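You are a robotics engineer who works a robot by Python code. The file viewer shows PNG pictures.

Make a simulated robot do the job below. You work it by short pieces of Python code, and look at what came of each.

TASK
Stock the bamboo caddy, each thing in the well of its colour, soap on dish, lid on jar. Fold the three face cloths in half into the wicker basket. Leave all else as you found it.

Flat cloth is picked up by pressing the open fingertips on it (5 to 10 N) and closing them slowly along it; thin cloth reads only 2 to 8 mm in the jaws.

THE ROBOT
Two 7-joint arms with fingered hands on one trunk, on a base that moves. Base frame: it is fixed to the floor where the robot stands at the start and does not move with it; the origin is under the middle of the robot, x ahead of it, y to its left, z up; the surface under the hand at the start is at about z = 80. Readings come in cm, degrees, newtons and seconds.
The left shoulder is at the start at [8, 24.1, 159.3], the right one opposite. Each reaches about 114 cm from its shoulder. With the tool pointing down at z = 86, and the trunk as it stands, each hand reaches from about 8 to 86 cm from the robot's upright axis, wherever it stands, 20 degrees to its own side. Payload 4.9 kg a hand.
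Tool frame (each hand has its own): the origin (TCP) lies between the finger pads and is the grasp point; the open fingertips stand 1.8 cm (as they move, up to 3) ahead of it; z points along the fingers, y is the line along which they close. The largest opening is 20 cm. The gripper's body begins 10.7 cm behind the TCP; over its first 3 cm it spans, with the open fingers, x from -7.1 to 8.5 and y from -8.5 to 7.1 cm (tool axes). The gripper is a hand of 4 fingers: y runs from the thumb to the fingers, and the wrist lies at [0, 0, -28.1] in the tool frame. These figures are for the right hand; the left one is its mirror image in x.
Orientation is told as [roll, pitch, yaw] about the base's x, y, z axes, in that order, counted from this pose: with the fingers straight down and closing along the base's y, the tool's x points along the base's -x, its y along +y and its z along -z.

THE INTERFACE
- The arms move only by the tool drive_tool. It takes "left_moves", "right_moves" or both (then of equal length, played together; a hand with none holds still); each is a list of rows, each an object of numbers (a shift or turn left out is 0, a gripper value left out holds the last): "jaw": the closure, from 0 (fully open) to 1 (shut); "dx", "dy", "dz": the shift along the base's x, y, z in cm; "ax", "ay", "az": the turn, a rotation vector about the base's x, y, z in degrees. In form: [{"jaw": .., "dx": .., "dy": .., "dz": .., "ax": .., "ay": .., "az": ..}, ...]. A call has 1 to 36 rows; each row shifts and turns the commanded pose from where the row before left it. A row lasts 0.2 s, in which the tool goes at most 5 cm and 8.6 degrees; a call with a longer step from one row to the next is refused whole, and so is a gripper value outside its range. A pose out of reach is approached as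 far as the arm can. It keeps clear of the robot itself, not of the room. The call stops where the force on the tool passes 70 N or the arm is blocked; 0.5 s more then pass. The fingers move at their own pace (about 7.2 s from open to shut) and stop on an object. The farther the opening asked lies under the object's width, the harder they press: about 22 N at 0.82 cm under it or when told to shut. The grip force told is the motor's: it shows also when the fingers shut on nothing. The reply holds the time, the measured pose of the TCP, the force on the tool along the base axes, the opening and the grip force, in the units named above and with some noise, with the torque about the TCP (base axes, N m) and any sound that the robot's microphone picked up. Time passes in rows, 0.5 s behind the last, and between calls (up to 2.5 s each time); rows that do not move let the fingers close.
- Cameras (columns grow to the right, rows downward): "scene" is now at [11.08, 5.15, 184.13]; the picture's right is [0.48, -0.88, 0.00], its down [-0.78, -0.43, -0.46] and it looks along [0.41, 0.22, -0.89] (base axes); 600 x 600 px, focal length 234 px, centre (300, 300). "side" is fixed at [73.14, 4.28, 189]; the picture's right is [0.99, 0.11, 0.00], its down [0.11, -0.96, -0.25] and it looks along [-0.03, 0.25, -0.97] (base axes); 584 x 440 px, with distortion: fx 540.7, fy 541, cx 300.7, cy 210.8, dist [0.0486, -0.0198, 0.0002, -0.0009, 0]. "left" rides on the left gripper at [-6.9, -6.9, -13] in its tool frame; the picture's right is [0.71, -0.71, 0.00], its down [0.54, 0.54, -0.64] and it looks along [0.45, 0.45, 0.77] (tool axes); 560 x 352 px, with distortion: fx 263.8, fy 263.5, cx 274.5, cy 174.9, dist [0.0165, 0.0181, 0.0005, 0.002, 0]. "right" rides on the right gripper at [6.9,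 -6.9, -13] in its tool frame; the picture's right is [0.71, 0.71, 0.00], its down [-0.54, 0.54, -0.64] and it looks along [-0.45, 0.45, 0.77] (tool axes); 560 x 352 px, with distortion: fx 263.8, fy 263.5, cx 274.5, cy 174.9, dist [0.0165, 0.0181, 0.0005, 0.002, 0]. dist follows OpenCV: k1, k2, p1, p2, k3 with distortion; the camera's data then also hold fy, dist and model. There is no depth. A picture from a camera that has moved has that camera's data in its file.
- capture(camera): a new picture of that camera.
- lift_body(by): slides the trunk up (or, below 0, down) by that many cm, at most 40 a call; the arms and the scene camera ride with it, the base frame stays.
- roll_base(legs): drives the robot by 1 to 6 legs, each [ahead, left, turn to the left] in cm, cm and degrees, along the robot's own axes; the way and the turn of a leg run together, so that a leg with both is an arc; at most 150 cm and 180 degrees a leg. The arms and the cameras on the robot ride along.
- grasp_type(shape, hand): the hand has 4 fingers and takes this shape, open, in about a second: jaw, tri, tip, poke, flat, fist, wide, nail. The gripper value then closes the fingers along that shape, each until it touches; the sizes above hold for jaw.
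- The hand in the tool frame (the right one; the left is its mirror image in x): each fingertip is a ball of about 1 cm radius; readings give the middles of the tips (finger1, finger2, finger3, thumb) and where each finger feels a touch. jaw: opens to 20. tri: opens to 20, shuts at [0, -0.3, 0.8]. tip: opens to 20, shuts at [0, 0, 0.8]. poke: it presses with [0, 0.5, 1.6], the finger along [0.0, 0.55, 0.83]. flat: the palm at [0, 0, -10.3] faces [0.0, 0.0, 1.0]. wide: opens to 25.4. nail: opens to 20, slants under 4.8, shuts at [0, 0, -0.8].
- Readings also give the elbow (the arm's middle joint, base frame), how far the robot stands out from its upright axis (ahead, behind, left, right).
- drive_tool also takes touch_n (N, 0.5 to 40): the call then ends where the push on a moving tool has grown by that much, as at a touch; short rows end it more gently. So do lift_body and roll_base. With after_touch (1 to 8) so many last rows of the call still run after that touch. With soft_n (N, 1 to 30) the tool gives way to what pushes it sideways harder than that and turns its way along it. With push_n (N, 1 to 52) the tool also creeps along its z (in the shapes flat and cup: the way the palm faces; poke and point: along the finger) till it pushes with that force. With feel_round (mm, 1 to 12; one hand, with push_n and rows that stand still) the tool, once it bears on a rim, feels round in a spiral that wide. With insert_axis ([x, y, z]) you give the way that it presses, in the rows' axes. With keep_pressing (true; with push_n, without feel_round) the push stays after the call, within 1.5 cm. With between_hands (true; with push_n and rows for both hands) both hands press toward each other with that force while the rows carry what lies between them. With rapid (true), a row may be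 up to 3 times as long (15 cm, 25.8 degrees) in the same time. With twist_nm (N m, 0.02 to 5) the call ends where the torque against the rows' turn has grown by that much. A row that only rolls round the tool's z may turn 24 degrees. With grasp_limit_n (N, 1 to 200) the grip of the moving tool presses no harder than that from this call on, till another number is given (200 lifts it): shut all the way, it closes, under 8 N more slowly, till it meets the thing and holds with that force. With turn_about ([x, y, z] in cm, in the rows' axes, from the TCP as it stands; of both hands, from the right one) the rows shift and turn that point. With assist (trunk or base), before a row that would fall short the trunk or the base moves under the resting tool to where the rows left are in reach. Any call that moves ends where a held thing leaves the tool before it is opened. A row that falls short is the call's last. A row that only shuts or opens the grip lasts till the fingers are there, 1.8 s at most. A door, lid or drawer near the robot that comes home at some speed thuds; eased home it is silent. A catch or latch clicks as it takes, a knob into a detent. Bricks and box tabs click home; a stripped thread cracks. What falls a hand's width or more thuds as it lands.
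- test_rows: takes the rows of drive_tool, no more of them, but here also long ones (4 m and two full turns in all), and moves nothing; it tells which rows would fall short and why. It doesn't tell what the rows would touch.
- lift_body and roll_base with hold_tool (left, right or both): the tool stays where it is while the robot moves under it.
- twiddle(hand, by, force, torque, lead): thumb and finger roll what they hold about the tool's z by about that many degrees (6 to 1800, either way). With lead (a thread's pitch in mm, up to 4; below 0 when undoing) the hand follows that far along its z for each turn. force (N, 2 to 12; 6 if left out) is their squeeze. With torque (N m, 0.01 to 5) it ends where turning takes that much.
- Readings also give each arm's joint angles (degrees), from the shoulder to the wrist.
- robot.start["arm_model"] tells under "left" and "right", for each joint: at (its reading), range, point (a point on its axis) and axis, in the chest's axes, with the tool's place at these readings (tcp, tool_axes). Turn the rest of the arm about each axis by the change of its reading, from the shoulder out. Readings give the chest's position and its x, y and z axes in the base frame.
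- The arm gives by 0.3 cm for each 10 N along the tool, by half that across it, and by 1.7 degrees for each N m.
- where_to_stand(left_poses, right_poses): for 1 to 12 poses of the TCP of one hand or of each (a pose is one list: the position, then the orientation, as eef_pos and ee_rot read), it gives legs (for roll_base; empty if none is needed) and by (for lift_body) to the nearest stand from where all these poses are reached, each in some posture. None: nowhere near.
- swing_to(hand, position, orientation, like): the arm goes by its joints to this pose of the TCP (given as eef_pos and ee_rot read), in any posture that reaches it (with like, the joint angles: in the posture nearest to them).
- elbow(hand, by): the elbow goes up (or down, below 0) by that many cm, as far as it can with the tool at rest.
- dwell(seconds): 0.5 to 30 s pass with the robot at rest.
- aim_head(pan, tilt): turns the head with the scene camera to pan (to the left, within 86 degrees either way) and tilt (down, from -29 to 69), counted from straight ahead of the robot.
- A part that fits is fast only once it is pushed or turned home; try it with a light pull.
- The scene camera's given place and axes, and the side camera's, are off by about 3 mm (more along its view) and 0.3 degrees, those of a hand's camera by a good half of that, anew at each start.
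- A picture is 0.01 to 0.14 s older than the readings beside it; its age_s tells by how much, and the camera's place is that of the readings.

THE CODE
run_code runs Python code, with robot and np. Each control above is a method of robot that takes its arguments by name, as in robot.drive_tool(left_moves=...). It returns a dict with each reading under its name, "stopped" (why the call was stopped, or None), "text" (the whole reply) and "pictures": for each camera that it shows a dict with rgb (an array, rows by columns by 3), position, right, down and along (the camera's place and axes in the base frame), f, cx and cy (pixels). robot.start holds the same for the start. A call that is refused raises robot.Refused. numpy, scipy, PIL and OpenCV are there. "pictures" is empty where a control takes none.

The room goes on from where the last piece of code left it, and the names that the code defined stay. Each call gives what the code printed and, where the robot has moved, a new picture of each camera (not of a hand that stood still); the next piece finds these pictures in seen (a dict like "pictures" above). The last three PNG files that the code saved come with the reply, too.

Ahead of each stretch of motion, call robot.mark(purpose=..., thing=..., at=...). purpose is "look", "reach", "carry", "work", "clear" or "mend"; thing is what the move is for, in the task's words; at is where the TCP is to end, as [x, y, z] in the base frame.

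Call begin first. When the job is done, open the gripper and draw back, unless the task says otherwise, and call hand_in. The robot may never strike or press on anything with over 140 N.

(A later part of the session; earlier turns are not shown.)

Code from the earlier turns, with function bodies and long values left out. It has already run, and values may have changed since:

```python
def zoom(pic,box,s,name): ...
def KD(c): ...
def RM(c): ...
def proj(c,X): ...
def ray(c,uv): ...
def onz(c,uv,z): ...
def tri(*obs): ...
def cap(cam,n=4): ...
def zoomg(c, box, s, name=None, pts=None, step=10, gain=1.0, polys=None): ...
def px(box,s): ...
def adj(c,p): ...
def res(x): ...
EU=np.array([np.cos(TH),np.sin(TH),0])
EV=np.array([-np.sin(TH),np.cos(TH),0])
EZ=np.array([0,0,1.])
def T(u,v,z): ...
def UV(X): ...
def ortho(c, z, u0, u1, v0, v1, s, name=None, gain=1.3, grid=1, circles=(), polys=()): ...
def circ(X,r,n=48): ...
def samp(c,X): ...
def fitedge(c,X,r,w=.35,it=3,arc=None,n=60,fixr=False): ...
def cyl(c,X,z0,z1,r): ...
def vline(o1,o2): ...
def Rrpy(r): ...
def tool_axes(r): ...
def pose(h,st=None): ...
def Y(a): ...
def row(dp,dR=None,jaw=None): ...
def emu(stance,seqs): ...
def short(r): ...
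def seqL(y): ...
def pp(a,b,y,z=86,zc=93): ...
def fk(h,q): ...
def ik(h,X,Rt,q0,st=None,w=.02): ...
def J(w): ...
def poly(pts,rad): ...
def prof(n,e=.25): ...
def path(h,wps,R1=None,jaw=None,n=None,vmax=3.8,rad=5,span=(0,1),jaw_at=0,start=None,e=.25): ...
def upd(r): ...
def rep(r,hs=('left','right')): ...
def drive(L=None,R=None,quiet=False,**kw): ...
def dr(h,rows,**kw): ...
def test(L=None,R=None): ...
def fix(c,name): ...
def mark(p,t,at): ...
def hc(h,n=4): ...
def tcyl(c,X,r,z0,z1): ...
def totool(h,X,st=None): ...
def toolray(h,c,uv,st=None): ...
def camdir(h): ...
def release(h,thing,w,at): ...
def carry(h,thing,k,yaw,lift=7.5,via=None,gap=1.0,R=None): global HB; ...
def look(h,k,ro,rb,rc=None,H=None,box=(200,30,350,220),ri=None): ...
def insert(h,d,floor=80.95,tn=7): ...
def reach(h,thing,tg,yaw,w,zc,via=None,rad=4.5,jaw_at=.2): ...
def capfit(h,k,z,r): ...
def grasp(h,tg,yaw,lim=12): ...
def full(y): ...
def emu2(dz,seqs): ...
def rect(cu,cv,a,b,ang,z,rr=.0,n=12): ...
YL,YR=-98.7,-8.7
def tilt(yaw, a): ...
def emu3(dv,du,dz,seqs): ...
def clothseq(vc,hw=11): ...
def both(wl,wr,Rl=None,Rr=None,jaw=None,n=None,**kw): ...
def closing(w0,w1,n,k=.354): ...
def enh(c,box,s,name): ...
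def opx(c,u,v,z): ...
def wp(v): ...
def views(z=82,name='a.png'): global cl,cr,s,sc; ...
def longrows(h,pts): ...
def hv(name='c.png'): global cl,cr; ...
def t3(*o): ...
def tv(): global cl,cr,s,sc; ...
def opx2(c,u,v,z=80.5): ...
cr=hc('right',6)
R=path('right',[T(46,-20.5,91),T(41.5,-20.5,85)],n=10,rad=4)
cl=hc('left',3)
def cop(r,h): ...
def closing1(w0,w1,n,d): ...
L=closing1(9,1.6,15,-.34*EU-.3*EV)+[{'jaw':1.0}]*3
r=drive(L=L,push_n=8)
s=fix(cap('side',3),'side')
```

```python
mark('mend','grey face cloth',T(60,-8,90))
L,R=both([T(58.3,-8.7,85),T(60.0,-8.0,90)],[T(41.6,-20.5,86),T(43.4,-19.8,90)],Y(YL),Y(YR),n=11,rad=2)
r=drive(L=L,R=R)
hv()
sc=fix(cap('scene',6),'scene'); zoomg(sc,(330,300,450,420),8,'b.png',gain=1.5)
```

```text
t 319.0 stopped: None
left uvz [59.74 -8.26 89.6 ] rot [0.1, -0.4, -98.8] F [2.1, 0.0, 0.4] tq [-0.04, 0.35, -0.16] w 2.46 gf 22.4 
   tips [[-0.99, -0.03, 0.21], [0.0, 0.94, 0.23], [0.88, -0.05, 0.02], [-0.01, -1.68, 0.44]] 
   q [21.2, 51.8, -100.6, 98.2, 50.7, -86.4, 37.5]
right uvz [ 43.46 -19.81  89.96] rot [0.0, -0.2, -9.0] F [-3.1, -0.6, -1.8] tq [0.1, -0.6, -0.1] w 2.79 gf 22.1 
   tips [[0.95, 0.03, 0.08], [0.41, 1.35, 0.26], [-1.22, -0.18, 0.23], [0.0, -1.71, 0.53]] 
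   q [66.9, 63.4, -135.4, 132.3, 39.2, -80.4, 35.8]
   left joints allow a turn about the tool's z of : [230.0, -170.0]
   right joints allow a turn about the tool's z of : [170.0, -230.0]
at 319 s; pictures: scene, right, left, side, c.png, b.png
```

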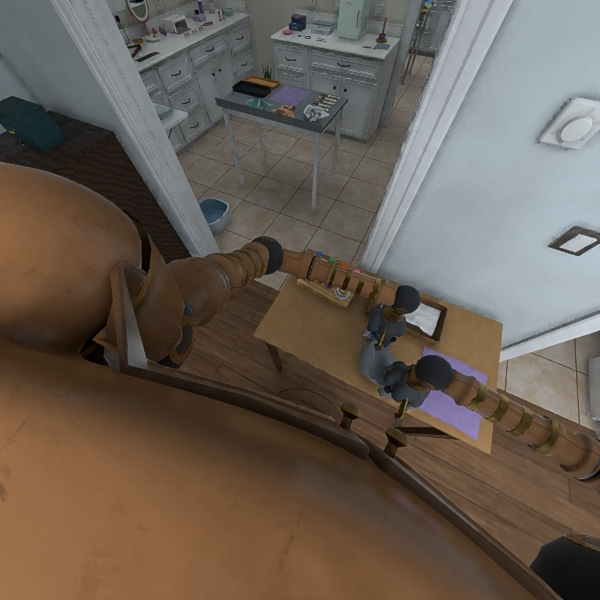

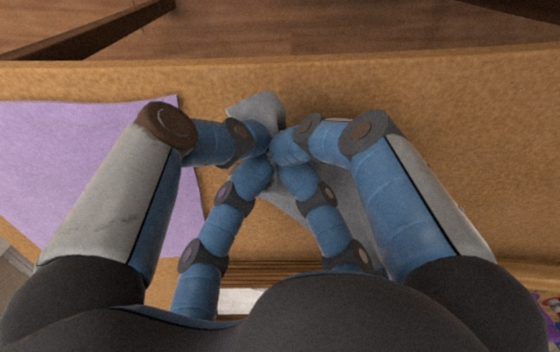

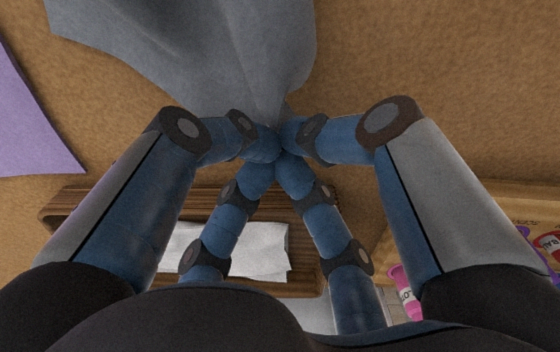

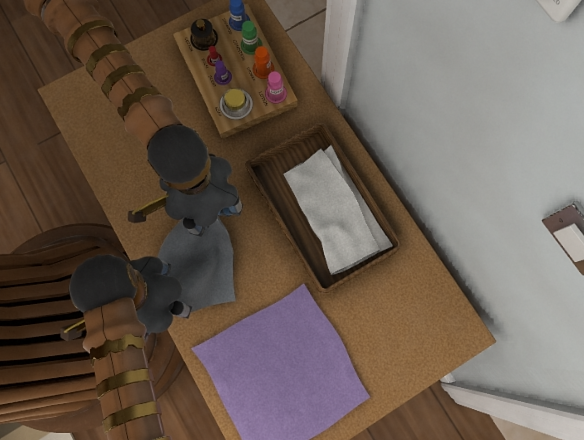

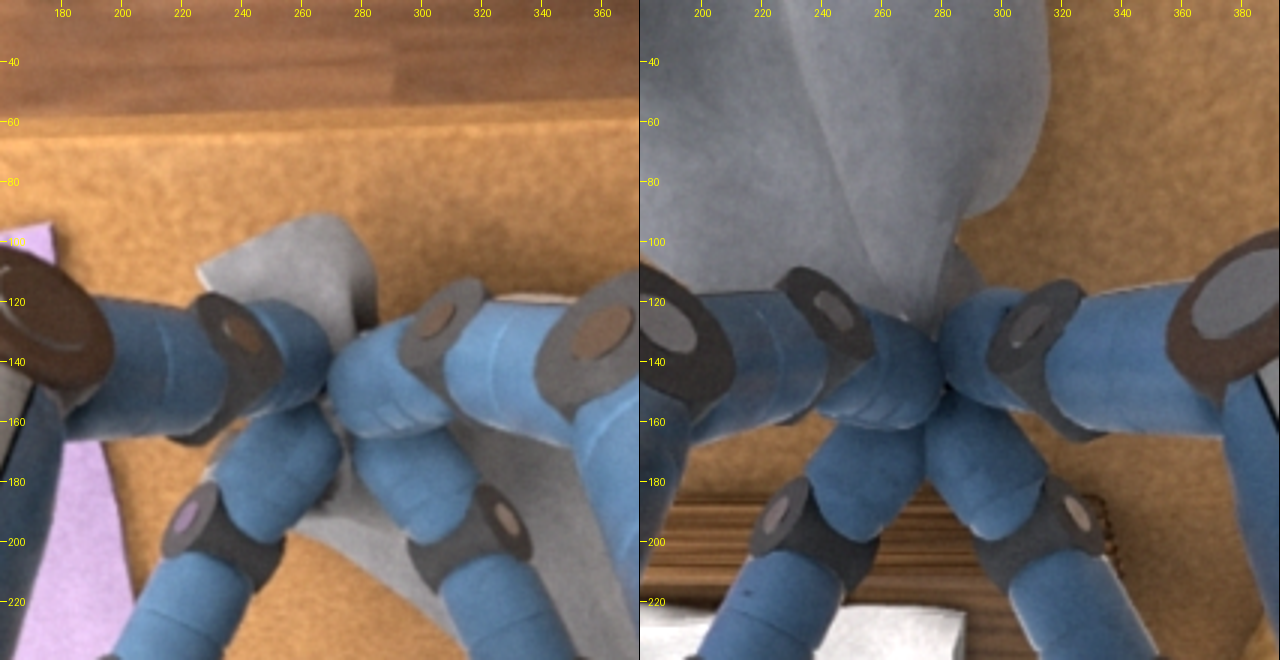

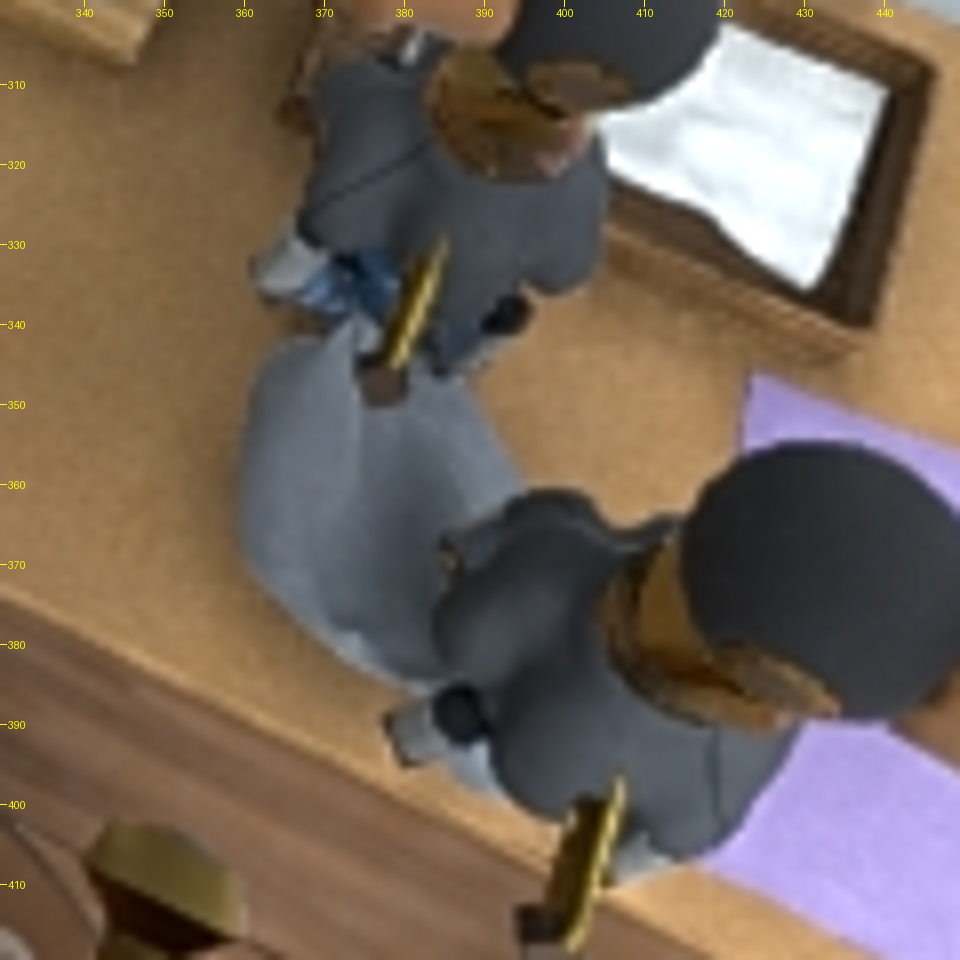

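```python
mark('mend','grey face cloth',T(62,-6,101))
L,R=both([T(62.0,-6.0,101.5)],[T(46.2,-17.3,101.5)],Y(YL),Y(YR),n=12)
r=drive(L=L,R=R)
tv()
zoomg(sc,(330,300,450,420),8,'b.png',gain=1.5)
```

```text
t 322.4 stopped: None
left uvz [ 62.08  -5.99 101.51] rot [0.3, 0.1, -98.7] F [1.2, 0.0, -0.4] tq [-0.04, 0.18, -0.11] w 2.46 gf 22.3 
   tips [[-0.99, -0.03, 0.21], [0.0, 0.94, 0.23], [0.88, -0.05, 0.02], [-0.01, -1.68, 0.44]] 
   q [23.4, 58.4, -93.2, 107.6, 58.4, -96.2, 39.0]
right uvz [ 46.16 -17.23 101.45] rot [0.0, -0.1, -8.5] F [-1.1, -0.4, 0.1] tq [0.08, -0.29, -0.04] w 2.79 gf 22.0 
   tips [[0.95, 0.03, 0.08], [0.41, 1.35, 0.26], [-1.22, -0.18, 0.23], [0.0, -1.71, 0.53]] 
   q [61.2, 66.6, -119.4, 140.8, 52.7, -91.5, 39.4]
   left joints allow a turn about the tool's z of : [220.0, -150.0]
   right joints allow a turn about the tool's z of : [150.0, -250.0]
at 323 s; pictures: scene, right, left, side, c.png, a.png, b.png
```

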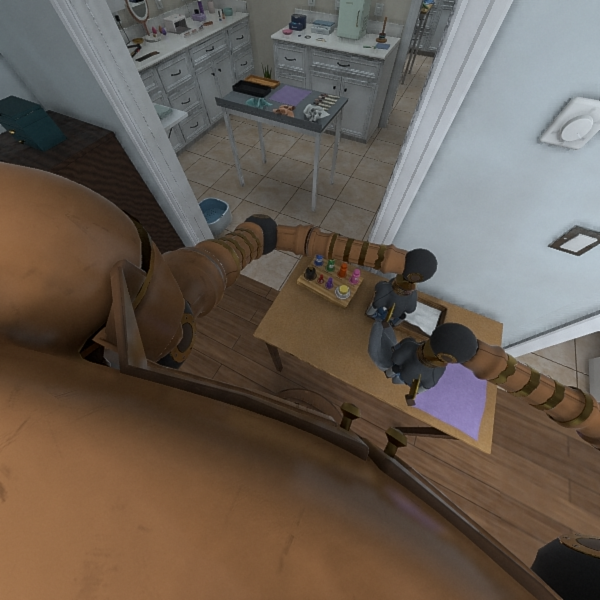

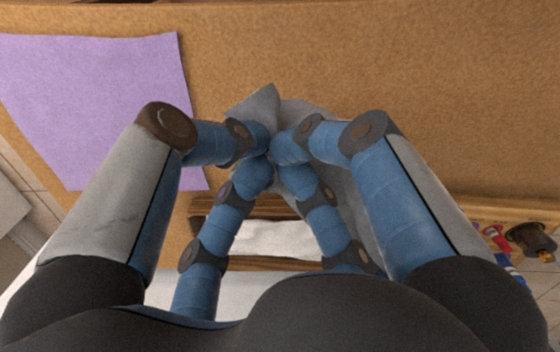

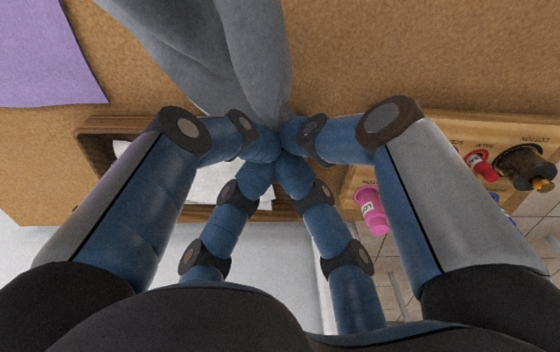

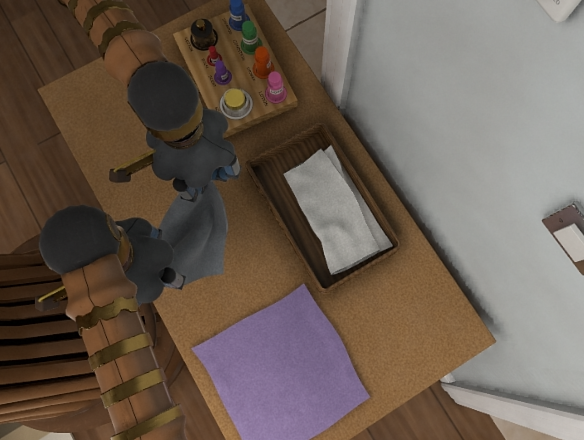

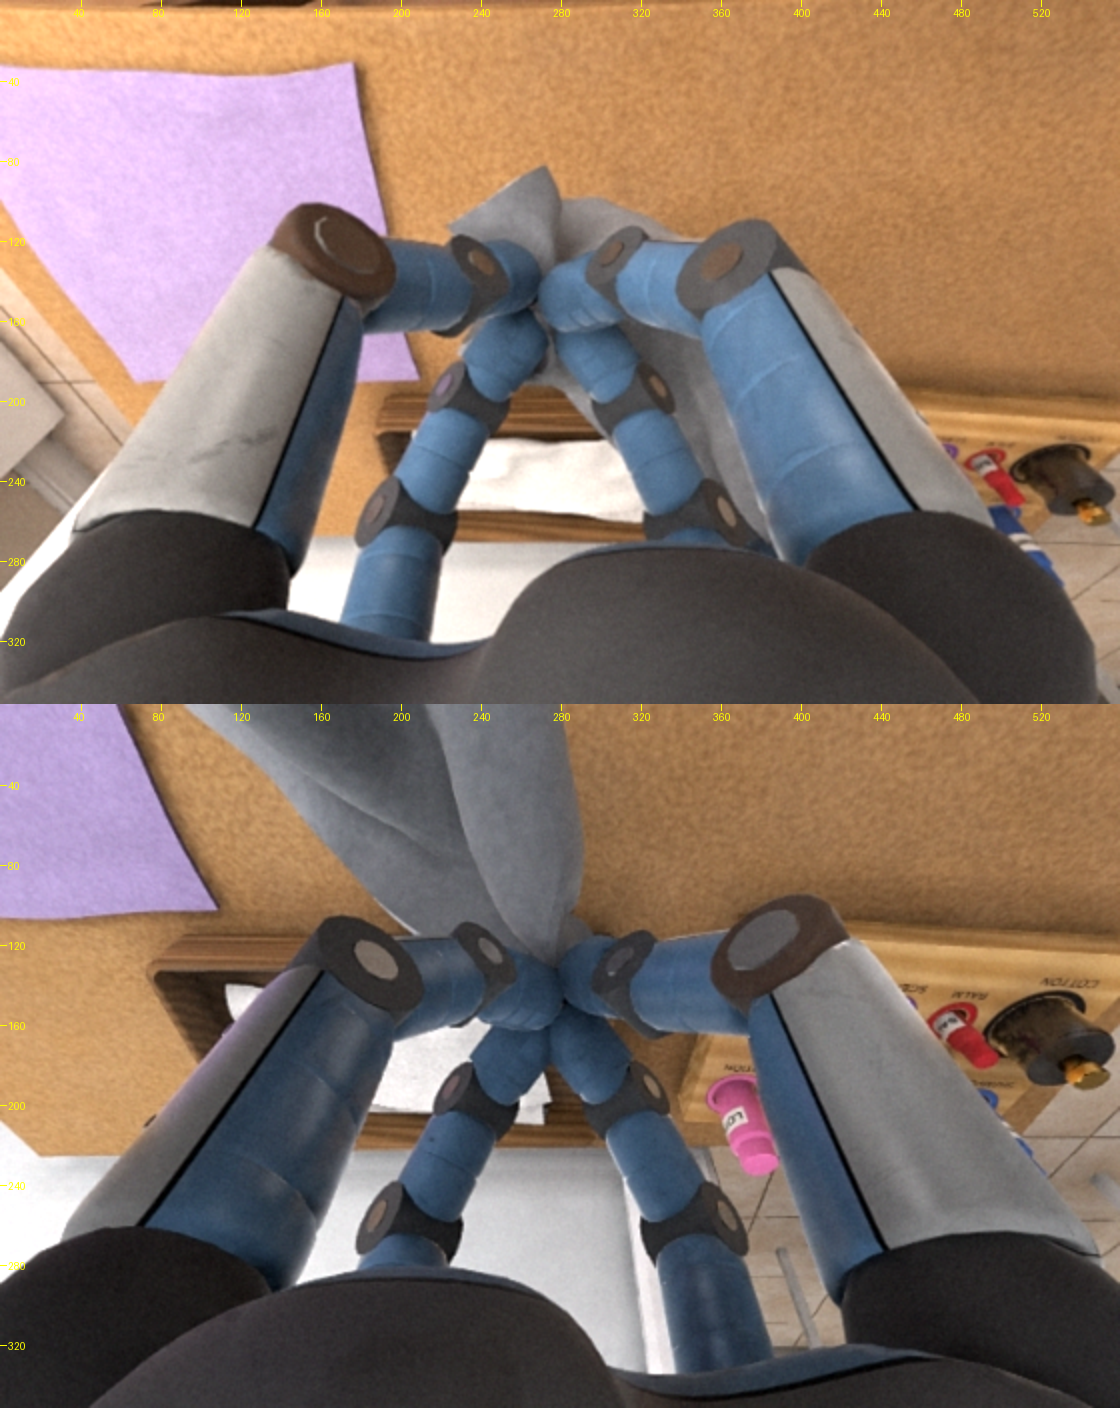

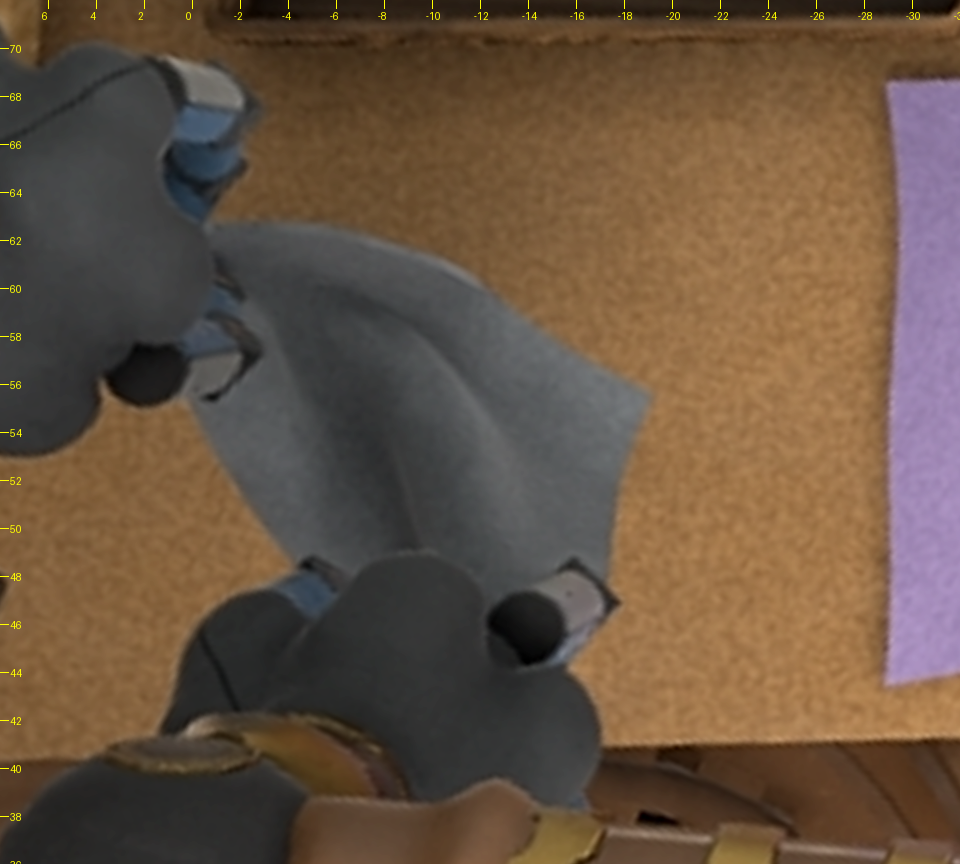

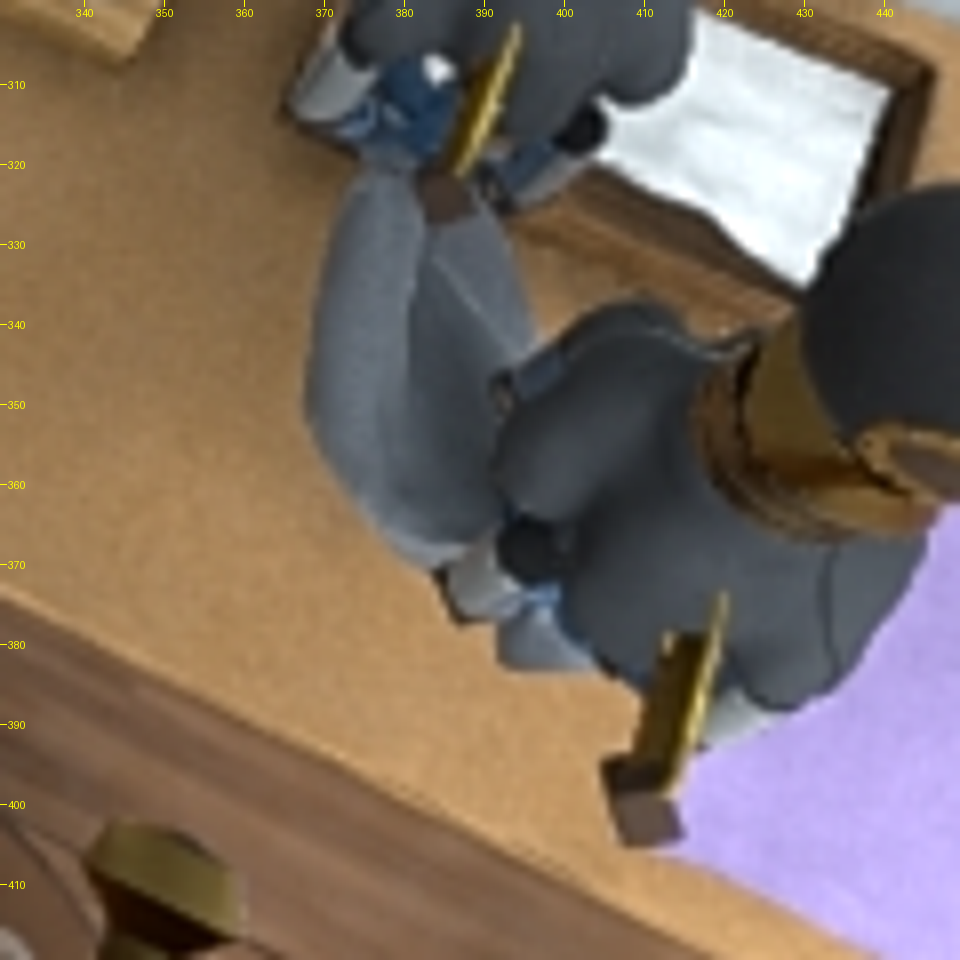

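```python
mark('mend','grey face cloth',T(63,-3,106))
L,R=both([T(63.2,-2.6,106)],[T(46.0,-14.9,106)],Y(YL),Y(YR),n=7)
r=drive(L=L,R=R)
tv()
zoomg(sc,(330,290,450,410),8,'b.png',gain=1.5)
```

```text
t 324.7 stopped: None
left uvz [ 63.18  -2.6  106.02] rot [-0.2, 0.2, -98.7] F [-0.2, -0.7, -1.5] tq [0.09, -0.12, -0.12] w 2.46 gf 22.0 
   tips [[-0.99, -0.03, 0.21], [0.0, 0.94, 0.23], [0.88, -0.05, 0.02], [-0.01, -1.68, 0.44]] 
   q [27.0, 61.4, -90.8, 111.4, 62.6, -99.5, 38.1]
right uvz [ 45.96 -14.88 106.06] rot [0.1, 0.4, -9.0] F [-2.8, -1.3, 0.0] tq [0.16, -0.64, -0.05] w 2.79 gf 22.6 
   tips [[0.95, 0.03, 0.08], [0.41, 1.35, 0.26], [-1.19, -0.11, 0.2], [0.0, -1.71, 0.53]] 
   q [57.0, 66.1, -112.2, 143.7, 58.5, -96.7, 44.0]
   left joints allow a turn about the tool's z of : [220.0, -140.0]
   right joints allow a turn about the tool's z of : [140.0, -250.0]
at 325 s; pictures: scene, right, left, side, c.png, a.png, b.png
```

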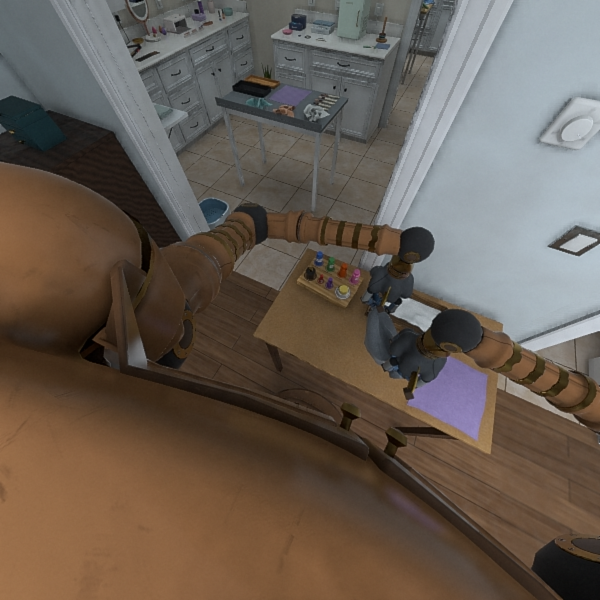

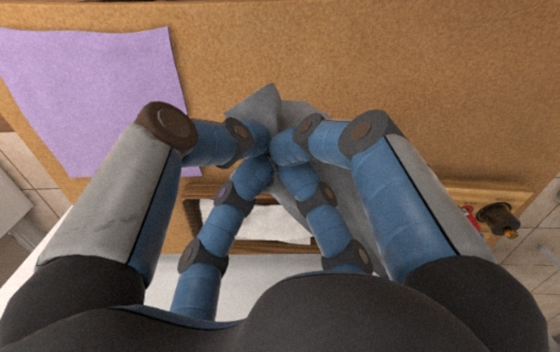

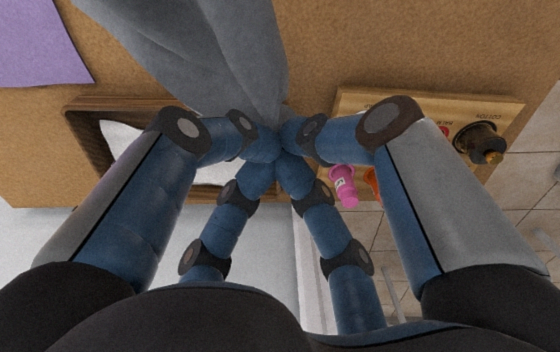

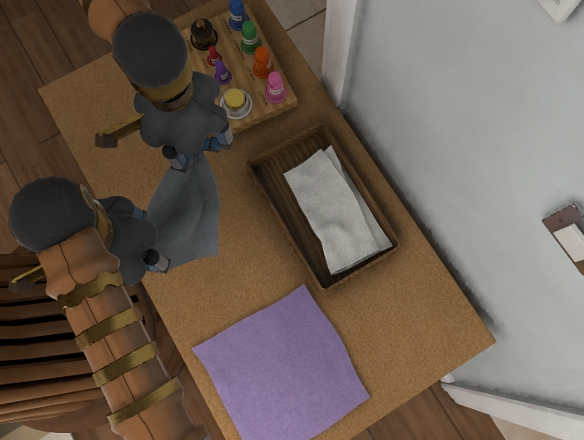

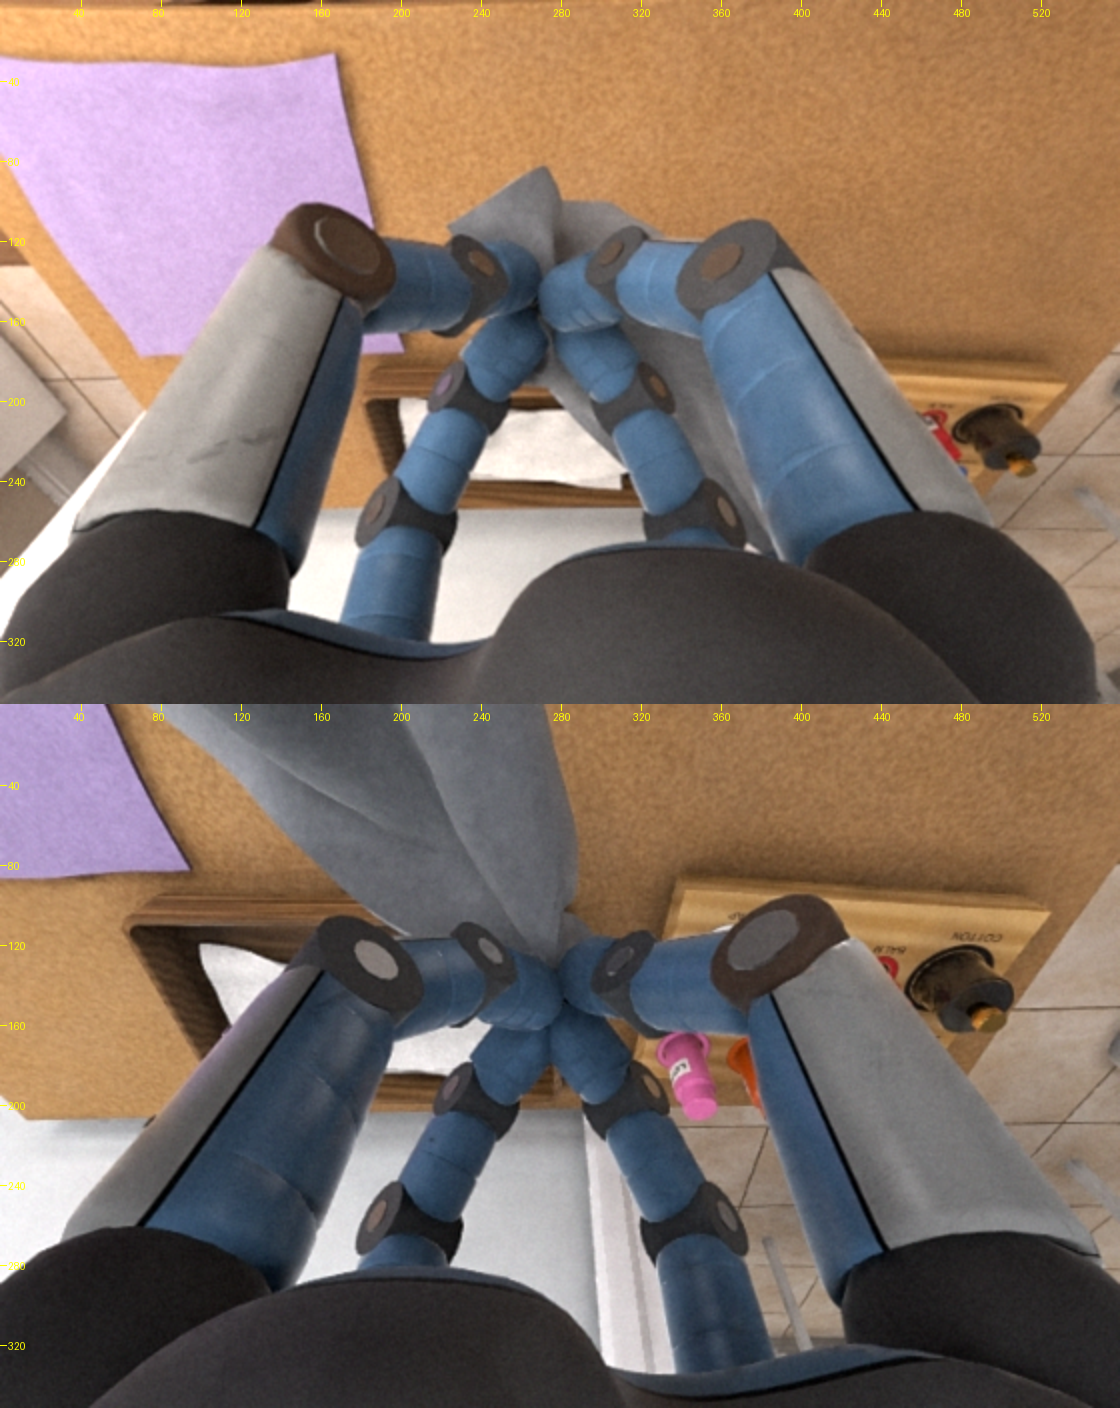

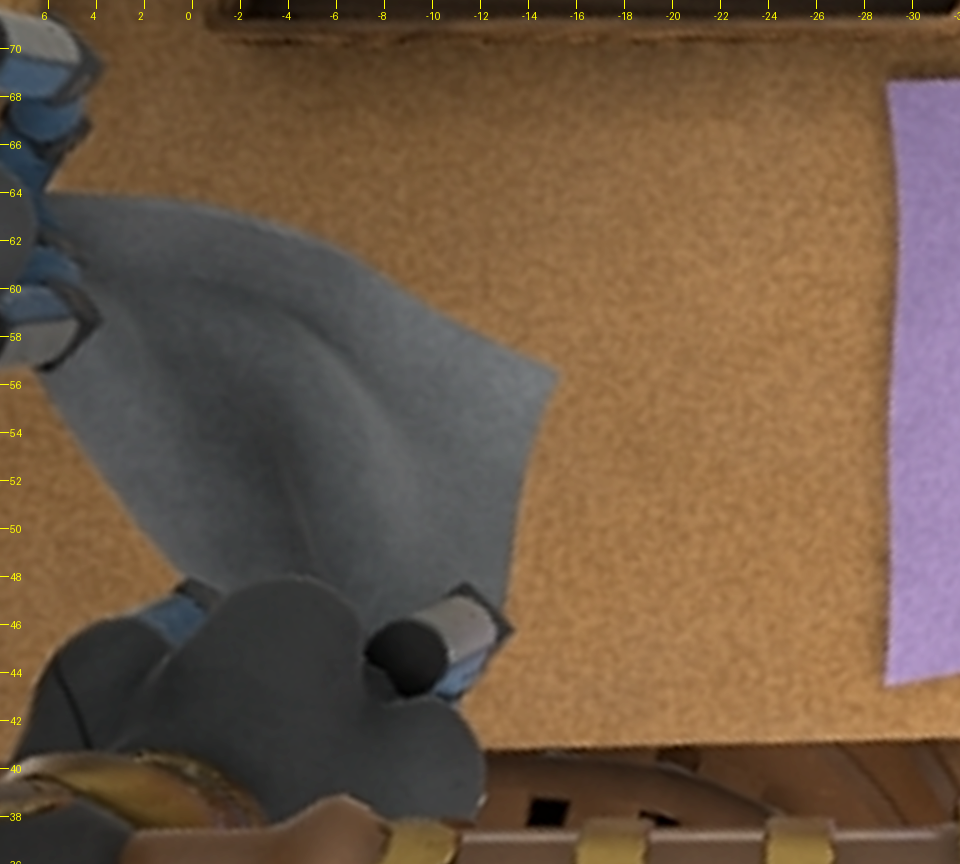

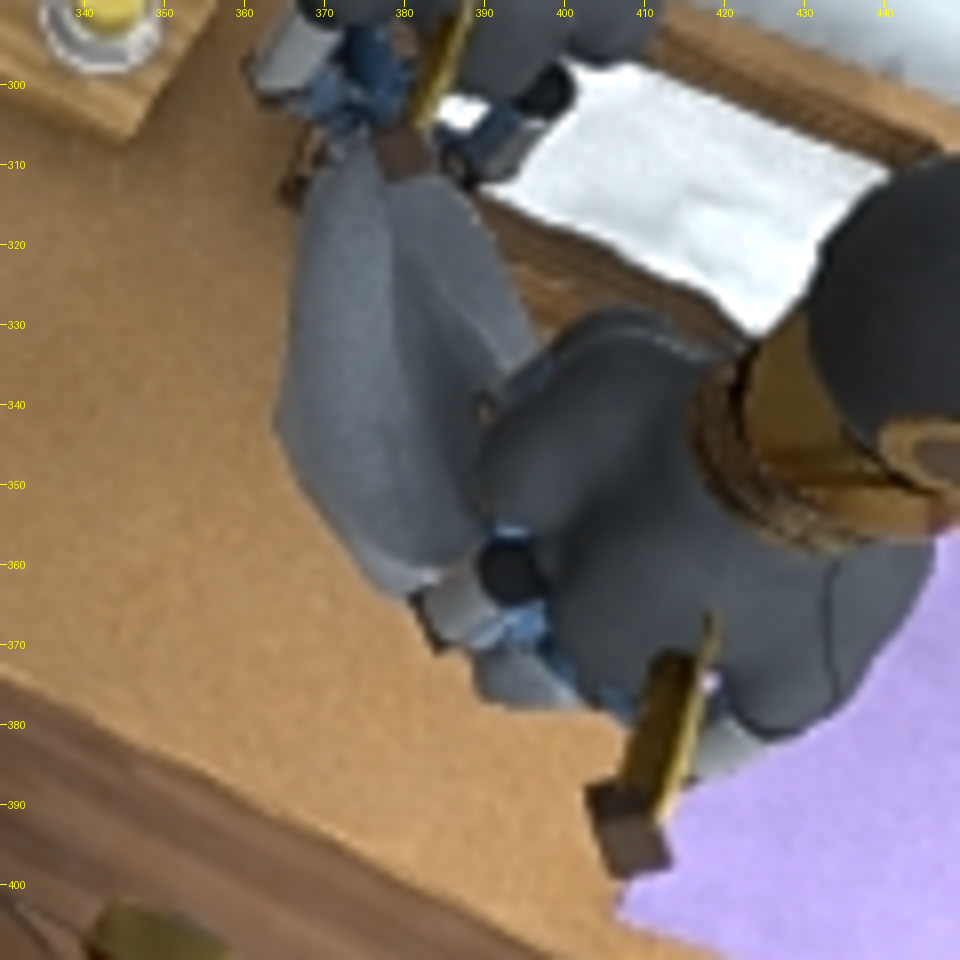

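```python
pl,_=pose('left'); pr,_=pose('right'); tl=pl-EZ*.8; tr_=pr-EZ*.8
for uv in [(363.7,342),(378,363),(379,335),(385,352)]:
    print(uv)
    for z in (84,87,90,93,96,99,102):
        X=onz(sc,uv,z); print('  ',UV(X).round(1),'dL %.1f dR %.1f'%(np.linalg.norm(X-tl),np.linalg.norm(X-tr_)),'cr',proj(cr,X)[0].round(0),'cl',proj(cl,X)[0].round(0))
uv=opx2(s,56.5,-15.3)
for z in (84,87,90,93,96,99,102):
    X=onz(s,uv,z); print('FR',UV(X).round(1),'dL %.1f dR %.1f'%(np.linalg.norm(X-tl),np.linalg.norm(X-tr_)),'cr',proj(cr,X)[0].round(0),'cl',proj(cl,X)[0].round(0))
sc=fix(cap('scene',16),'scene')
X=[T(53.2,-9.7,z) for z in np.arange(86.5,105,2)]
zoomg(sc,(350,295,430,385),11,'b.png',gain=1.7,pts=proj(sc,X))
```

```text
(363.7, 342)
   [56.8 -6.  84. ] dL 22.4 dR 25.5 cr [334. 130.] cl [245. -11.]
   [55.5 -5.7 87. ] dL 20.0 dR 22.6 cr [341. 133.] cl [245. -24.]
   [54.2 -5.4 90. ] dL 17.9 dR 19.8 cr [349. 136.] cl [244. -41.]
   [53.  -5.1 93. ] dL 16.1 dR 17.2 cr [359. 141.] cl [243. -63.]
   [51.7 -4.8 96. ] dL 14.9 dR 14.8 cr [371. 146.] cl [242. -95.]
   [50.5 -4.5 99. ] dL 14.3 dR 12.9 cr [387. 152.] cl [ 239. -145.]
   [ 49.2  -4.2 102. ] dL 14.4 dR 11.6 cr [407. 161.] cl [ 235. -235.]
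(378, 363)
   [ 51.4 -13.9  84. ] dL 26.7 dR 22.0 cr [282.  97.] cl [155. -87.]
   [ 50.3 -13.3  87. ] dL 24.7 dR 18.8 cr [287.  98.] cl [ 145. -111.]
   [ 49.3 -12.8  90. ] dL 23.0 dR 15.8 cr [293. 100.] cl [ 130. -145.]
   [ 48.2 -12.2  93. ] dL 21.6 dR 12.7 cr [301. 102.] cl [ 108. -196.]
   [ 47.1 -11.7  96. ] dL 20.7 dR 9.9 cr [310. 105.] cl [  71. -281.]
   [ 46.  -11.1  99. ] dL 20.2 dR 7.3 cr [321. 108.] cl [  -7. -462.]
   [ 44.9 -10.6 102. ] dL 20.2 dR 5.5 cr [337. 113.] cl [ -267. -1060.]
(379, 335)
   [ 62.5 -10.4  84. ] dL 22.6 dR 27.3 cr [302. 160.] cl [212.  47.]
   [ 61.1 -10.   87. ] dL 19.8 dR 24.2 cr [307. 165.] cl [209.  40.]
   [59.6 -9.6 90. ] dL 17.1 dR 21.2 cr [313. 169.] cl [205.  32.]
   [58.2 -9.1 93. ] dL 14.7 dR 18.2 cr [320. 175.] cl [201.  21.]
   [56.7 -8.7 96. ] dL 12.8 dR 15.5 cr [328. 182.] cl [194.   6.]
   [55.3 -8.3 99. ] dL 11.5 dR 13.0 cr [339. 190.] cl [185. -14.]
   [ 53.8  -7.8 102. ] dL 11.2 dR 11.1 cr [352. 201.] cl [171. -46.]
(385, 352)
   [ 56.9 -14.9  84. ] dL 25.3 dR 23.9 cr [275. 131.] cl [162. -11.]
   [ 55.6 -14.3  87. ] dL 22.9 dR 20.7 cr [279. 134.] cl [154. -25.]
   [ 54.3 -13.7  90. ] dL 20.8 dR 17.4 cr [284. 138.] cl [144. -42.]
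   [ 53.1 -13.1  93. ] dL 19.0 dR 14.3 cr [290. 142.] cl [130. -65.]
   [ 51.8 -12.5  96. ] dL 17.7 dR 11.2 cr [298. 147.] cl [110. -98.]
   [ 50.5 -12.   99. ] dL 16.9 dR 8.3 cr [307. 154.] cl [  78. -152.]
   [ 49.3 -11.4 102. ] dL 16.8 dR 5.8 cr [319. 162.] cl [  16. -256.]
FR [ 56.7 -16.1  84. ] dL 26.0 dR 23.8 cr [267. 130.] cl [150. -14.]
FR [ 56.8 -16.8  87. ] dL 24.0 dR 21.3 cr [262. 141.] cl [132. -10.]
FR [ 56.9 -17.5  90. ] dL 22.2 dR 19.0 cr [256. 154.] cl [112.  -4.]
FR [ 57.1 -18.1  93. ] dL 20.7 dR 16.9 cr [250. 169.] cl [86.  2.]
FR [ 57.2 -18.8  96. ] dL 19.6 dR 15.1 cr [242. 185.] cl [55. 10.]
FR [ 57.4 -19.5  99. ] dL 18.9 dR 13.8 cr [234. 204.] cl [14. 19.]
FR [ 57.5 -20.2 102. ] dL 18.8 dR 13.1 cr [224. 227.] cl [-41.  31.]
at 325 s; pictures: b.png
```

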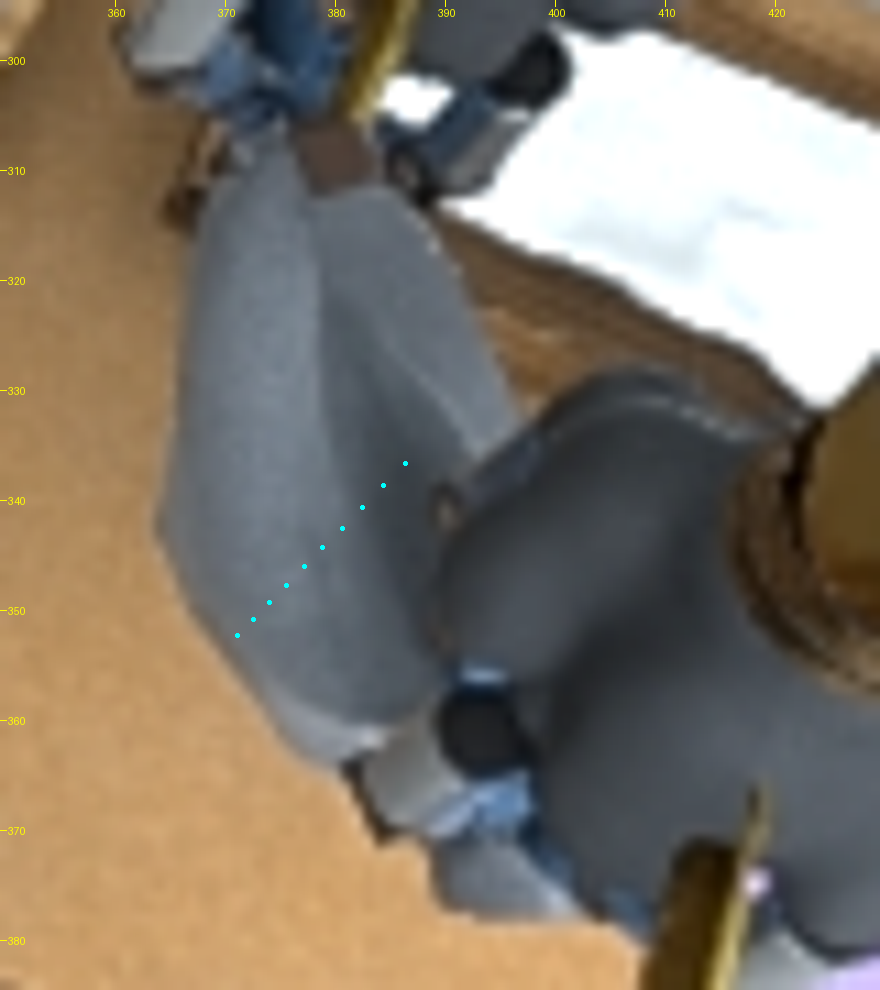

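```python
mark('mend','grey face cloth',T(64,-6.6,93))
L,R=both([T(63.2,-2.6,99),T(64.2,-6.6,93.5)],[T(46.0,-14.9,99),T(46.8,-19.1,93.5)],Y(YL),Y(YR),n=11,rad=3)
r=drive(L=L,R=R)
tv()
zoomg(sc,(330,290,450,410),8,'b.png',gain=1.5)
```

```text
t 327.6 stopped: None
left uvz [64.15 -6.55 93.52] rot [0.1, 0.0, -98.7] F [0.2, 0.4, -0.2] tq [-0.27, -0.04, 0.07] w 2.46 gf 22.3 
   tips [[-0.99, -0.03, 0.21], [0.0, 0.94, 0.23], [0.88, -0.05, 0.02], [-0.01, -1.68, 0.44]] 
   q [22.1, 54.8, -96.4, 97.8, 54.0, -89.1, 33.8]
right uvz [ 46.78 -19.14  93.51] rot [-0.2, 0.0, -8.8] F [-3.0, 2.6, 0.8] tq [-0.65, -0.65, -0.02] w 2.79 gf 22.0 
   tips [[0.95, 0.03, 0.08], [0.41, 1.35, 0.26], [-1.22, -0.25, 0.18], [0.0, -1.71, 0.53]] 
   q [64.0, 64.9, -128.0, 132.8, 45.8, -83.2, 34.7]
   left joints allow a turn about the tool's z of : [220.0, -170.0]
   right joints allow a turn about the tool's z of : [180.0, -240.0]
at 328 s; pictures: scene, right, left, side, c.png, a.png, b.png
```

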